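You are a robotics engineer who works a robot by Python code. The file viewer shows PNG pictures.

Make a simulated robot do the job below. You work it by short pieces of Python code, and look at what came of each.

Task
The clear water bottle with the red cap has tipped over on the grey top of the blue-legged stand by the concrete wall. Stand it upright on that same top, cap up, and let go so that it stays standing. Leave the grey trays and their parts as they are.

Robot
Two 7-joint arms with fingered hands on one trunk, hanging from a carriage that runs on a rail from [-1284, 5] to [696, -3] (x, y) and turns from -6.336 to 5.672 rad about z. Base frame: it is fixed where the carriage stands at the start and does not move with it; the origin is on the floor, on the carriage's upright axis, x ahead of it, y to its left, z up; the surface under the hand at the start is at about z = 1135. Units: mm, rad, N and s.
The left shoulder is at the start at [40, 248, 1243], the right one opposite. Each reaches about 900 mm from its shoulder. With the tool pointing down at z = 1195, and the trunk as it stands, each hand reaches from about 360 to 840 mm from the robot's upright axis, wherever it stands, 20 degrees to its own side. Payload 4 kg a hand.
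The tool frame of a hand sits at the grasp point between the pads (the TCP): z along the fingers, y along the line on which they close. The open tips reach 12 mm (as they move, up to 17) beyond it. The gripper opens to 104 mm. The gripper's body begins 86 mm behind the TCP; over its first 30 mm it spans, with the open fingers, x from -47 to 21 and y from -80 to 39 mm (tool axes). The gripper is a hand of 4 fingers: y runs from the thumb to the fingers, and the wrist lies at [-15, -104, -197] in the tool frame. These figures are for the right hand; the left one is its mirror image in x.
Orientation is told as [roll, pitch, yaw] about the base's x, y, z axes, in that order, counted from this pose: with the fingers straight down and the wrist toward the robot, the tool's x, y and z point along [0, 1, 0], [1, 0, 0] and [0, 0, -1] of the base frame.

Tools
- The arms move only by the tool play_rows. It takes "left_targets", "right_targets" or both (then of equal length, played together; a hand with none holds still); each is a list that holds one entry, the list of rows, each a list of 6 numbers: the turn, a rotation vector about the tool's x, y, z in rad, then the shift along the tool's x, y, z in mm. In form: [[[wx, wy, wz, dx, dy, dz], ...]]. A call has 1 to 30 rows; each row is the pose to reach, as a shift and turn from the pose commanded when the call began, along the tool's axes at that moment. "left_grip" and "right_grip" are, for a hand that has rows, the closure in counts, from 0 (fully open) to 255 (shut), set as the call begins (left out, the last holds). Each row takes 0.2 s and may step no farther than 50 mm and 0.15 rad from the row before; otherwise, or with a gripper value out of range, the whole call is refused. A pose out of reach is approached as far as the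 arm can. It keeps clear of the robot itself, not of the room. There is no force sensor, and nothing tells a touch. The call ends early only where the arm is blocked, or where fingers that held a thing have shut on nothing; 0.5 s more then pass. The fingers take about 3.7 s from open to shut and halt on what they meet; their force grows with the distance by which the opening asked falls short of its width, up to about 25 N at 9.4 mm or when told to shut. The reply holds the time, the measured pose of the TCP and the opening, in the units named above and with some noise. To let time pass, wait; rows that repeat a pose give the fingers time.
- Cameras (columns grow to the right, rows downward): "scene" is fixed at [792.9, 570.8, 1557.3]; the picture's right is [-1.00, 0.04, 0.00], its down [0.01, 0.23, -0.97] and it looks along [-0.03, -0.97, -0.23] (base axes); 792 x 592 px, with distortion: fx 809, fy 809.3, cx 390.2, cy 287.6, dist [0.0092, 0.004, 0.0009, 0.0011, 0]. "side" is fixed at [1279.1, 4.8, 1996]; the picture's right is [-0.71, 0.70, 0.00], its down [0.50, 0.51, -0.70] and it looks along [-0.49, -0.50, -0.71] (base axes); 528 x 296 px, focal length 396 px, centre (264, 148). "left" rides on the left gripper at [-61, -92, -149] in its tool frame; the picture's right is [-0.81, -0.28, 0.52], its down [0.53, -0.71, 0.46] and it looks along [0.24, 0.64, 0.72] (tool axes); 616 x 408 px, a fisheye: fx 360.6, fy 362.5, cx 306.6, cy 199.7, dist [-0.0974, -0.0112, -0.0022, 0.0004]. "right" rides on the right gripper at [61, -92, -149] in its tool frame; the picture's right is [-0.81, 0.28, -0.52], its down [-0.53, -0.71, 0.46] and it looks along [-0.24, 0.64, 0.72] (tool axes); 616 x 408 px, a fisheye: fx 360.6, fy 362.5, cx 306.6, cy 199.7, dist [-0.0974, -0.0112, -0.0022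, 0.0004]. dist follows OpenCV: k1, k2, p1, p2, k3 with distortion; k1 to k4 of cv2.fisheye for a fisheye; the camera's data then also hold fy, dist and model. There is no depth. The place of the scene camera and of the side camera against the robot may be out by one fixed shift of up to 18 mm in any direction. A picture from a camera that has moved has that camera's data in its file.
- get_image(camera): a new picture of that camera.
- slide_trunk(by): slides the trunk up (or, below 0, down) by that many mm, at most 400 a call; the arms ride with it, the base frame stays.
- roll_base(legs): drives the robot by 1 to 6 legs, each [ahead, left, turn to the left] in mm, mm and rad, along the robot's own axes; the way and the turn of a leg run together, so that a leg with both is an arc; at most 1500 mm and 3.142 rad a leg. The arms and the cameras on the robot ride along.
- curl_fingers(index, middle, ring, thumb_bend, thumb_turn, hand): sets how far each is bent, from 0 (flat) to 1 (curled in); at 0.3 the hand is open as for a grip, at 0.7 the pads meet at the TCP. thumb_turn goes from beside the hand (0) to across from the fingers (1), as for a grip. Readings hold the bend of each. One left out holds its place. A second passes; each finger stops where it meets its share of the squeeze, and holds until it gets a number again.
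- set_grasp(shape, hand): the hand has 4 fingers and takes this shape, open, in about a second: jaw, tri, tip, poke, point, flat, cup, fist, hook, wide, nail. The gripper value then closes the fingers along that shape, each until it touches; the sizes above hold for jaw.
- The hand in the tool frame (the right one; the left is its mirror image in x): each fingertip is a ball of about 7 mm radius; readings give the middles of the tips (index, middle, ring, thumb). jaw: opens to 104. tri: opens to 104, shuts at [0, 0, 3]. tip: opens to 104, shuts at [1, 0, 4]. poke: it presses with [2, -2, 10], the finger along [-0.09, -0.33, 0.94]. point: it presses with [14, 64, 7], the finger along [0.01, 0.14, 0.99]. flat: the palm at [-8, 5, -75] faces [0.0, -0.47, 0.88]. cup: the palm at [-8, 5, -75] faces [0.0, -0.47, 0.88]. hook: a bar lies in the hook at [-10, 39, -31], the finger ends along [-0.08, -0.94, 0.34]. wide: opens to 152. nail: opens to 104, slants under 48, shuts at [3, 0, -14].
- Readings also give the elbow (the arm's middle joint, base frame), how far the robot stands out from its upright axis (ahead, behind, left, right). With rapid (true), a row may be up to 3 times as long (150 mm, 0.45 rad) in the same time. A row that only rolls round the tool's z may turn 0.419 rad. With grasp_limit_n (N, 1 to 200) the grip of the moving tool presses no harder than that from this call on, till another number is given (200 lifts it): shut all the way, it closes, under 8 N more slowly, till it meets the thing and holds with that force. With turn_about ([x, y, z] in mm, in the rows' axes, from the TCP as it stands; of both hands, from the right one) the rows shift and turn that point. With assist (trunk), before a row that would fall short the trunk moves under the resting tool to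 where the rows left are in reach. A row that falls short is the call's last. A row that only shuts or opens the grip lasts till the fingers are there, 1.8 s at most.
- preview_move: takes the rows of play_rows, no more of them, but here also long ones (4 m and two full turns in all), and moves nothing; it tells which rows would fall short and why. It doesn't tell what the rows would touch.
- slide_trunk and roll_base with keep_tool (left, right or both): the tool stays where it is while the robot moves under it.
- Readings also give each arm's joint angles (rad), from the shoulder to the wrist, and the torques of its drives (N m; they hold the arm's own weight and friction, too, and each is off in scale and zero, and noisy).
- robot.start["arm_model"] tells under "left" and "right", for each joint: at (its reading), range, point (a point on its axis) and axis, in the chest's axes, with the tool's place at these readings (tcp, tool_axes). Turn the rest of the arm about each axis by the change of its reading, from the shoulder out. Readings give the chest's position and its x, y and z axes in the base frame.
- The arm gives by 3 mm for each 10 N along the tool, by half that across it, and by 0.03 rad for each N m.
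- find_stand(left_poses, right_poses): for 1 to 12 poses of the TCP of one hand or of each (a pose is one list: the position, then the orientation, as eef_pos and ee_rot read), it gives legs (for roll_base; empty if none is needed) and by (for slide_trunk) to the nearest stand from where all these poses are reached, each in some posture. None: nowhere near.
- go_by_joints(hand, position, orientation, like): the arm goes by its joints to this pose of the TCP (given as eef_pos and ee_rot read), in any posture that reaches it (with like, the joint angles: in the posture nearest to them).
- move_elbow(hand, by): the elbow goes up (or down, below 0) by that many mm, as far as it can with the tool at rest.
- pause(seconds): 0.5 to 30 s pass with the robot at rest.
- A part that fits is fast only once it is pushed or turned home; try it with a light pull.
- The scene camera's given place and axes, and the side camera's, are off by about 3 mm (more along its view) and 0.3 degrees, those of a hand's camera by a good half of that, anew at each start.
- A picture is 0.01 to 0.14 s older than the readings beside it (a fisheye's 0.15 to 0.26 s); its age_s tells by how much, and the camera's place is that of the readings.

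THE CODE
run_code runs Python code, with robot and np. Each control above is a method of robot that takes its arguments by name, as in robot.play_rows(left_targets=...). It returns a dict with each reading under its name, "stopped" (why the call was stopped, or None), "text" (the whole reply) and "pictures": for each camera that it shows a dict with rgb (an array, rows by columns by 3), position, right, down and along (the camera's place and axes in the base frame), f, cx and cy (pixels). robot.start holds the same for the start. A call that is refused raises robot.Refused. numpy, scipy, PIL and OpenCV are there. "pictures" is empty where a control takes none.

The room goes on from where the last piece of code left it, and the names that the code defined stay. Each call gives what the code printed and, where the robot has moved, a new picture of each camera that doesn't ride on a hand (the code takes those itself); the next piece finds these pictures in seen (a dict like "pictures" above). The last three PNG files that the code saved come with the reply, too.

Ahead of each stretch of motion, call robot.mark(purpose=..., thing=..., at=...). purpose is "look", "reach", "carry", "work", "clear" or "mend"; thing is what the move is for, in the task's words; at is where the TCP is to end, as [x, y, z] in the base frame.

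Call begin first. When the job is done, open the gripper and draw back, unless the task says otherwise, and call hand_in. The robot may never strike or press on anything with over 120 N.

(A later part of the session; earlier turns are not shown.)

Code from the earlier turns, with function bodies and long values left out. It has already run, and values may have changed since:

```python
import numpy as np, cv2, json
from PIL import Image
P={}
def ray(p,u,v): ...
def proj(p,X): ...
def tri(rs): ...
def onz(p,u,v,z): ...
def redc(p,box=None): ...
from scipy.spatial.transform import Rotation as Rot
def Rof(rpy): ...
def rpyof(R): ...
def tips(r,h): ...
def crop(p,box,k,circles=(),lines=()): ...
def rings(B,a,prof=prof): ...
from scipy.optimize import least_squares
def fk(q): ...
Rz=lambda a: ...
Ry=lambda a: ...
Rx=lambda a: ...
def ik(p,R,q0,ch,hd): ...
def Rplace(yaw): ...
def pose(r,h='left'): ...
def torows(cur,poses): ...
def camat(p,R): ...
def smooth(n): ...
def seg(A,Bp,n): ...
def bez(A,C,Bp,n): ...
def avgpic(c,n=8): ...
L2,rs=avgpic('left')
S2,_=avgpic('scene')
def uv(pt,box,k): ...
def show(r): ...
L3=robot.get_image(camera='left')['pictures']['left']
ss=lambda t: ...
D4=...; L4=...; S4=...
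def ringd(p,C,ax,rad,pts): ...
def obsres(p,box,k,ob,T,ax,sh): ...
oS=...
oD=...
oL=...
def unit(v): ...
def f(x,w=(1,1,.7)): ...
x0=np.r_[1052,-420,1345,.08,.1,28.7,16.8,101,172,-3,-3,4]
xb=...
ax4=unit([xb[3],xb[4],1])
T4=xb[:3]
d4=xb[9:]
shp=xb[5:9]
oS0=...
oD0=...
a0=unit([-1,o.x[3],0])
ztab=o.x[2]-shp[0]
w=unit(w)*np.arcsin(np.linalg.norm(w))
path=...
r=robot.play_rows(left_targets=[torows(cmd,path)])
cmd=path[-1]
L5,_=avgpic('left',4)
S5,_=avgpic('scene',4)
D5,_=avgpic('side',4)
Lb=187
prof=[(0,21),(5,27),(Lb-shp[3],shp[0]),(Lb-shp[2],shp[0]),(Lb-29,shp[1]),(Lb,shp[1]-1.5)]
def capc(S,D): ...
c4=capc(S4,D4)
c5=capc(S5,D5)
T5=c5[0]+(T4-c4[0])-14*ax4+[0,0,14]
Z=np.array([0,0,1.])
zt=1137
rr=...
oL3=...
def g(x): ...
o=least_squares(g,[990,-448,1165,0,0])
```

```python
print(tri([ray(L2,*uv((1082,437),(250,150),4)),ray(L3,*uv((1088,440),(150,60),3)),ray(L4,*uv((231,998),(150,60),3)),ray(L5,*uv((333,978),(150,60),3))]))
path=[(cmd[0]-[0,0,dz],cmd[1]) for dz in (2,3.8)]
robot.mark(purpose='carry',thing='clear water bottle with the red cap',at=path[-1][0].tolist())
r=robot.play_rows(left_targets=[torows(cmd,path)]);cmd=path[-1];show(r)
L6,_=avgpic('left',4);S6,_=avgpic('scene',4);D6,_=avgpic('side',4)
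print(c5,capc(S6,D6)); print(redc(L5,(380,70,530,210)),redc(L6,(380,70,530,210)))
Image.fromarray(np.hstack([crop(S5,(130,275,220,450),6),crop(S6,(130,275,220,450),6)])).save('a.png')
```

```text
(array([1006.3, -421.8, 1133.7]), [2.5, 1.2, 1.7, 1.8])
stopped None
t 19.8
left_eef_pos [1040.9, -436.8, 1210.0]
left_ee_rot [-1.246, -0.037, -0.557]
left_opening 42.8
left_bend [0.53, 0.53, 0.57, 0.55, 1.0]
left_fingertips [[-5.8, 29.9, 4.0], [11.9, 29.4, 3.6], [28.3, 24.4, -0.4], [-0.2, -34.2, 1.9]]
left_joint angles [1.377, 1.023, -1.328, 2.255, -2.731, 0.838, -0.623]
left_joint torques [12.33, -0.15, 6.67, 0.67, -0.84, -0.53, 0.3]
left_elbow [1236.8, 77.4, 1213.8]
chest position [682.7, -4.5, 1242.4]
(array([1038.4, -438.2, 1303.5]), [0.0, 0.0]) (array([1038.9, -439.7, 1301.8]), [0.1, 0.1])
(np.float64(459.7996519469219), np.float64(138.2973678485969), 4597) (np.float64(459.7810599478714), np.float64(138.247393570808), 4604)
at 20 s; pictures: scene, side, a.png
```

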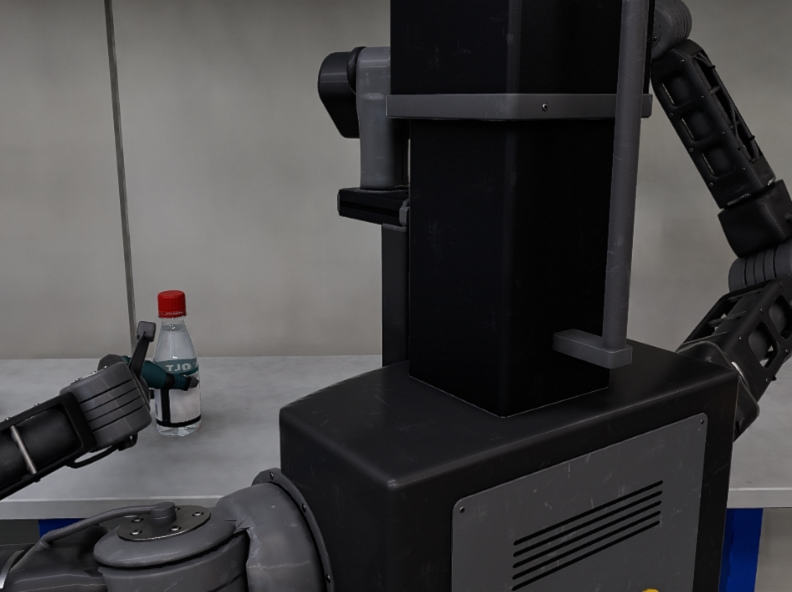

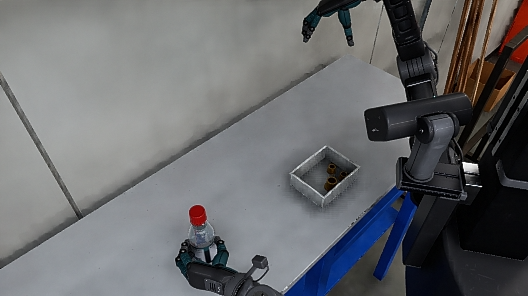

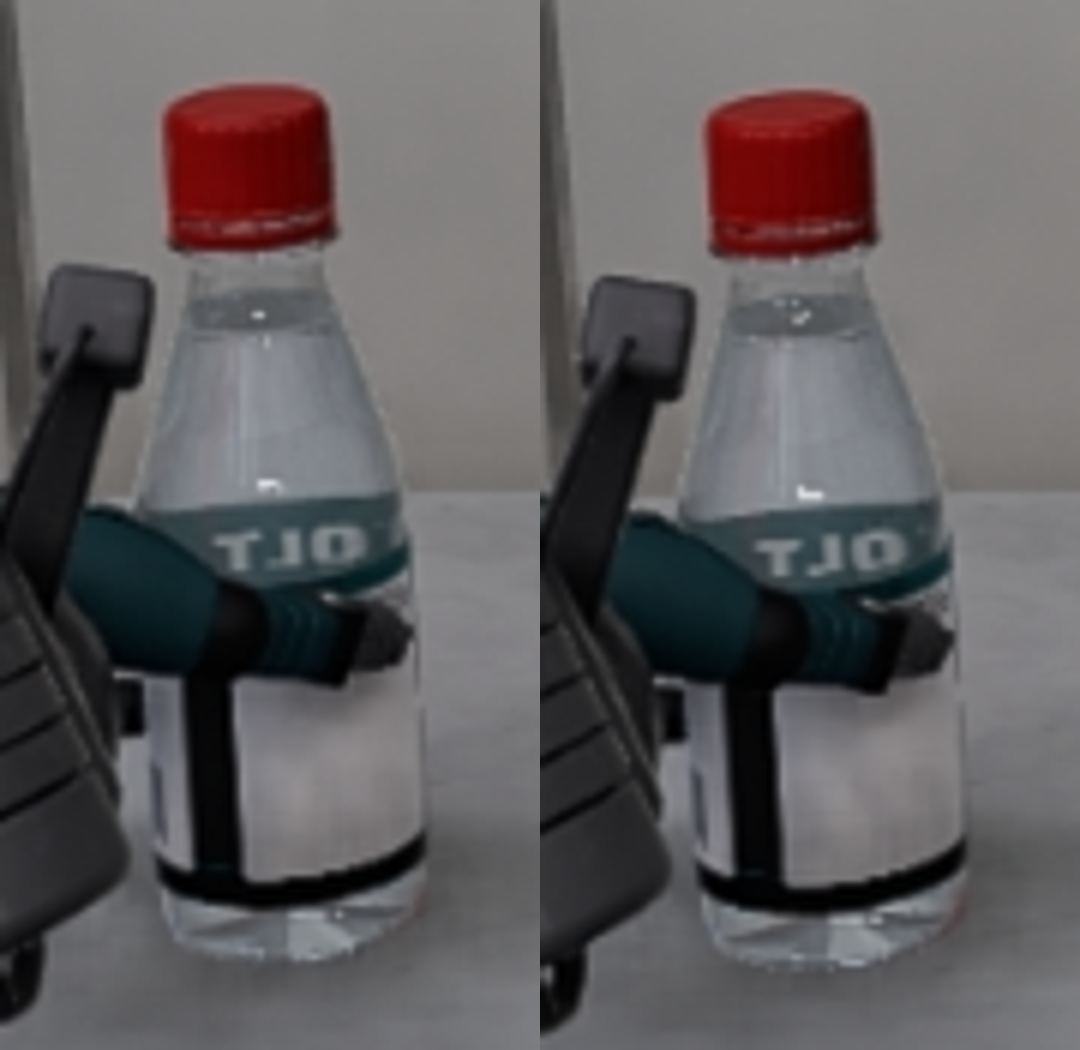

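```python
pe=cmd[0]-125*cmd[1][:,2]+[0,0,15]
path=seg(cmd,(pe,cmd[1]),7);rows=torows(cmd,path)
pv=robot.preview_move(left_targets=[rows]);print(pv['text'])
robot.mark(purpose='clear',thing='clear water bottle with the red cap',at=pe.tolist())
r=robot.play_rows(left_targets=[[[0]*6]],left_grip=0);show(r)
c7=capc(avgpic('scene',1)[0],avgpic('side',1)[0]);print(c7)
if r['left_opening']>90 and abs(c7[0][2]-1302)<4 and 'would fall short' not in pv['text']:
    r=robot.play_rows(left_targets=[rows]);cmd=path[-1];show(r)
L8,_=avgpic('left',2);S8,_=avgpic('scene',4);D8,_=avgpic('side',4);R8,_=avgpic('right',2)
c8=capc(S8,D8);print(c8)
T8=T5+c8[0]-c5[0]
Image.fromarray(crop(S8,(120,275,230,445),6,lines=rings(T8-Lb*Z,Z,prof))).save('a.png')
Image.fromarray(np.vstack([L8['rgb'],R8['rgb']])).save('b.png')
Image.fromarray(crop(D8,(150,186,260,296),8,lines=rings(T8-Lb*Z,Z,prof))).save('c.png')
```

```text
every row is in reach
left fingertips at the last pose, as now bent (base frame): [[1125.0, -356.0, 1270.0], [1128.0, -351.0, 1254.0], [1130.0, -342.0, 1239.0], [1073.0, -320.0, 1262.0]]
stopped None
t 21.1
left_eef_pos [1041.7, -437.7, 1208.3]
left_ee_rot [-1.241, -0.032, -0.557]
left_opening 96.6
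left_bend [0.31, 0.3, 0.3, 0.33, 0.97]
left_fingertips [[-6.3, 59.6, 3.1], [10.7, 58.8, 4.1], [26.2, 59.6, -0.1], [0.4, -59.4, 2.3]]
left_joint angles [1.379, 1.025, -1.33, 2.257, -2.724, 0.841, -0.63]
left_joint torques [12.76, 0.59, 6.48, 0.58, -0.83, -0.41, 0.21]
left_elbow [1236.8, 77.4, 1213.8]
chest position [682.7, -4.4, 1242.3]
(array([1039. , -441.2, 1302. ]), [0.2, 0.2])
stopped None
t 22.9
left_eef_pos [1101.8, -333.2, 1263.8]
left_ee_rot [-1.24, -0.034, -0.557]
left_opening 96.5
left_bend [0.31, 0.3, 0.3, 0.33, 0.97]
left_fingertips [[-6.3, 59.6, 3.1], [10.7, 58.8, 4.1], [26.2, 59.6, -0.1], [-0.1, -60.1, 1.4]]
left_joint angles [1.471, 1.457, -1.232, 2.409, -2.299, 0.653, -0.883]
left_joint torques [7.9, 0.36, 5.77, -0.69, -0.62, -0.78, 0.24]
left_elbow [1216.2, 217.1, 1247.5]
chest position [682.8, -4.3, 1242.3]
(array([1039.1, -441.3, 1302.1]), [0.2, 0.2])
at 23 s; pictures: scene, side, a.png, b.png, c.png
```

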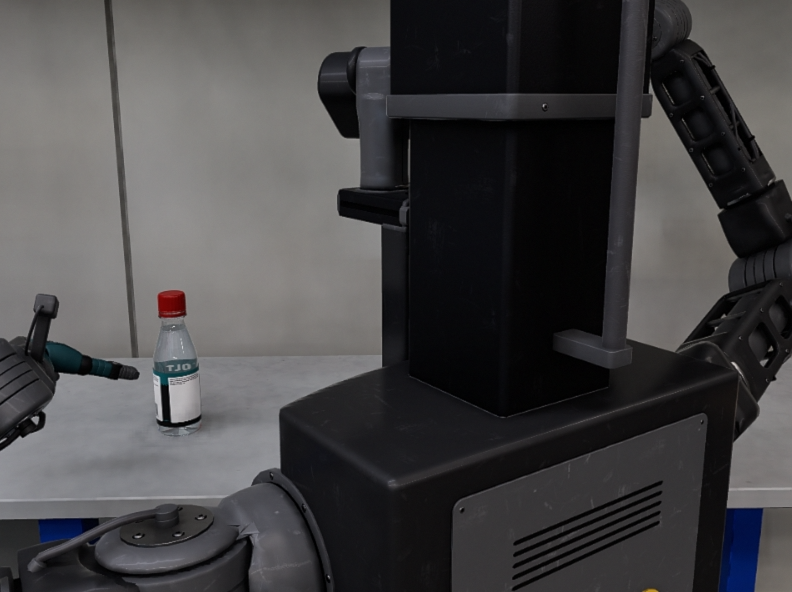

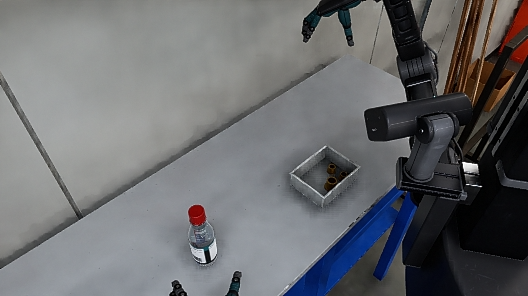

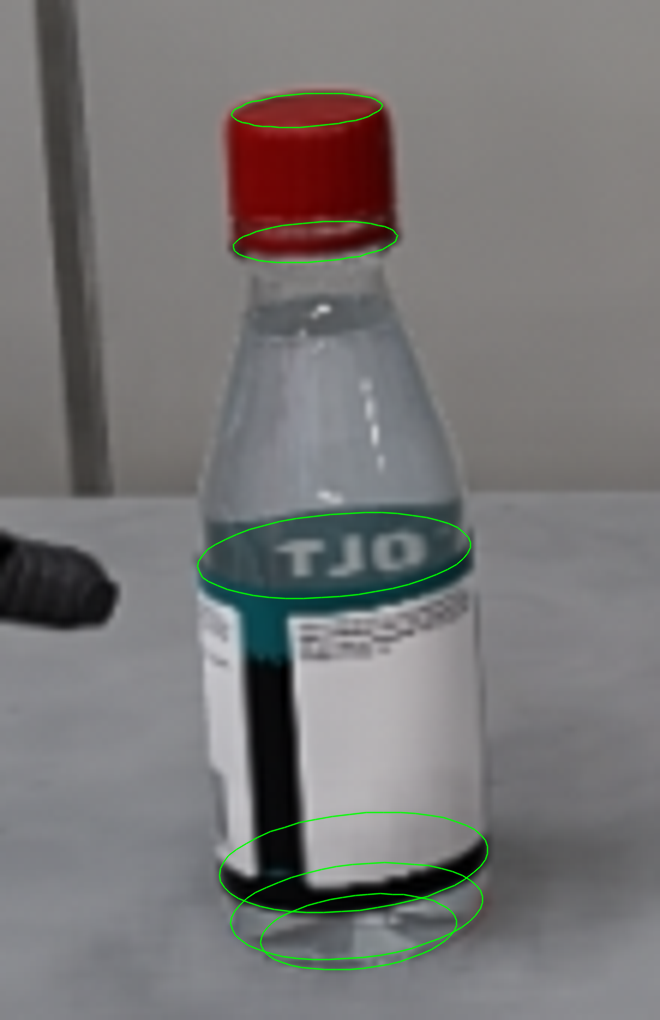

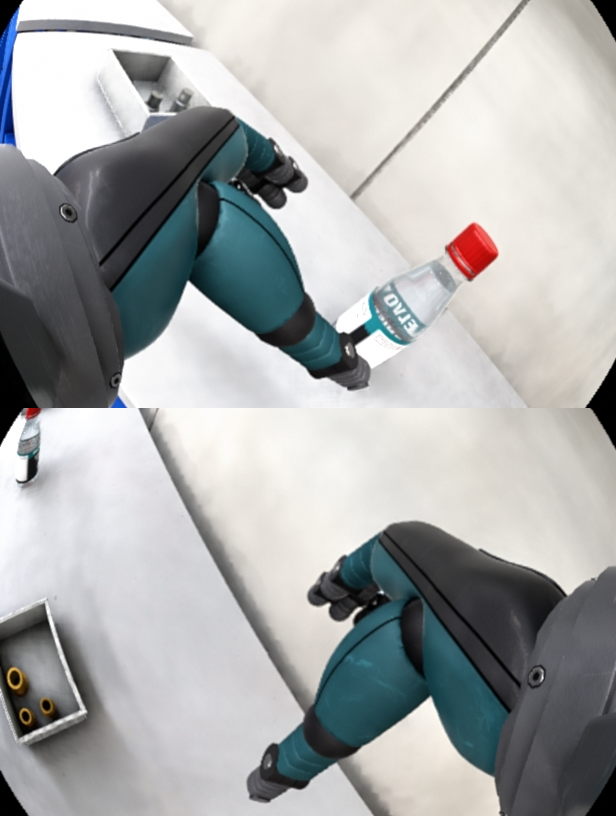

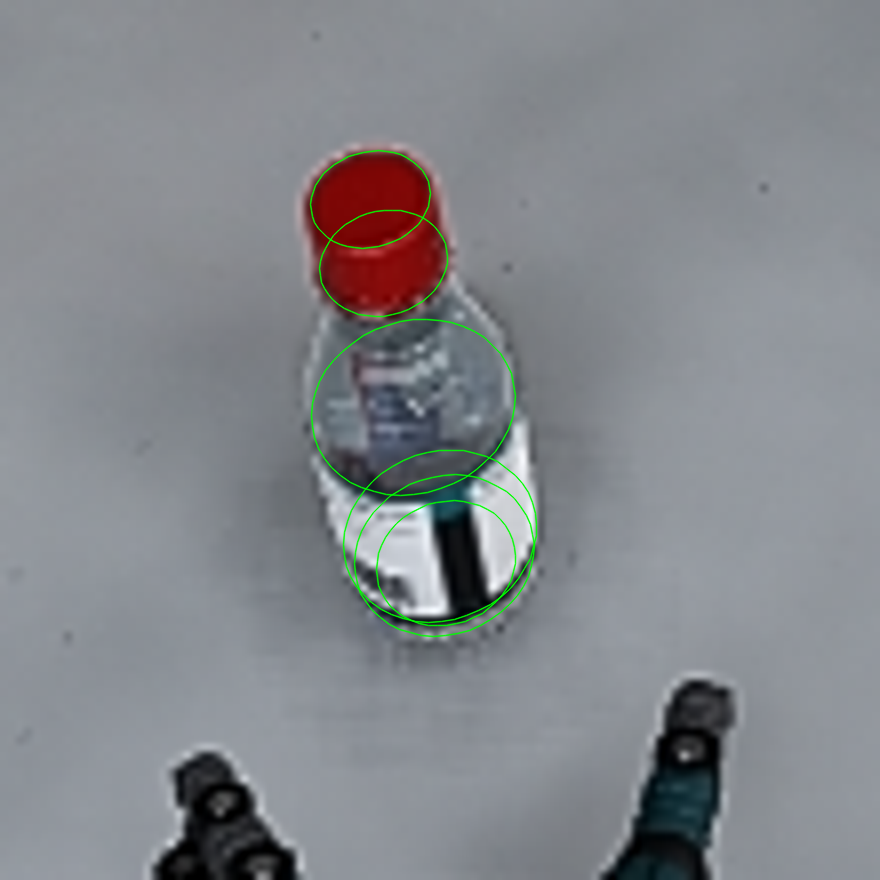

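Request:
hand_in()

```text
Handed in.
```

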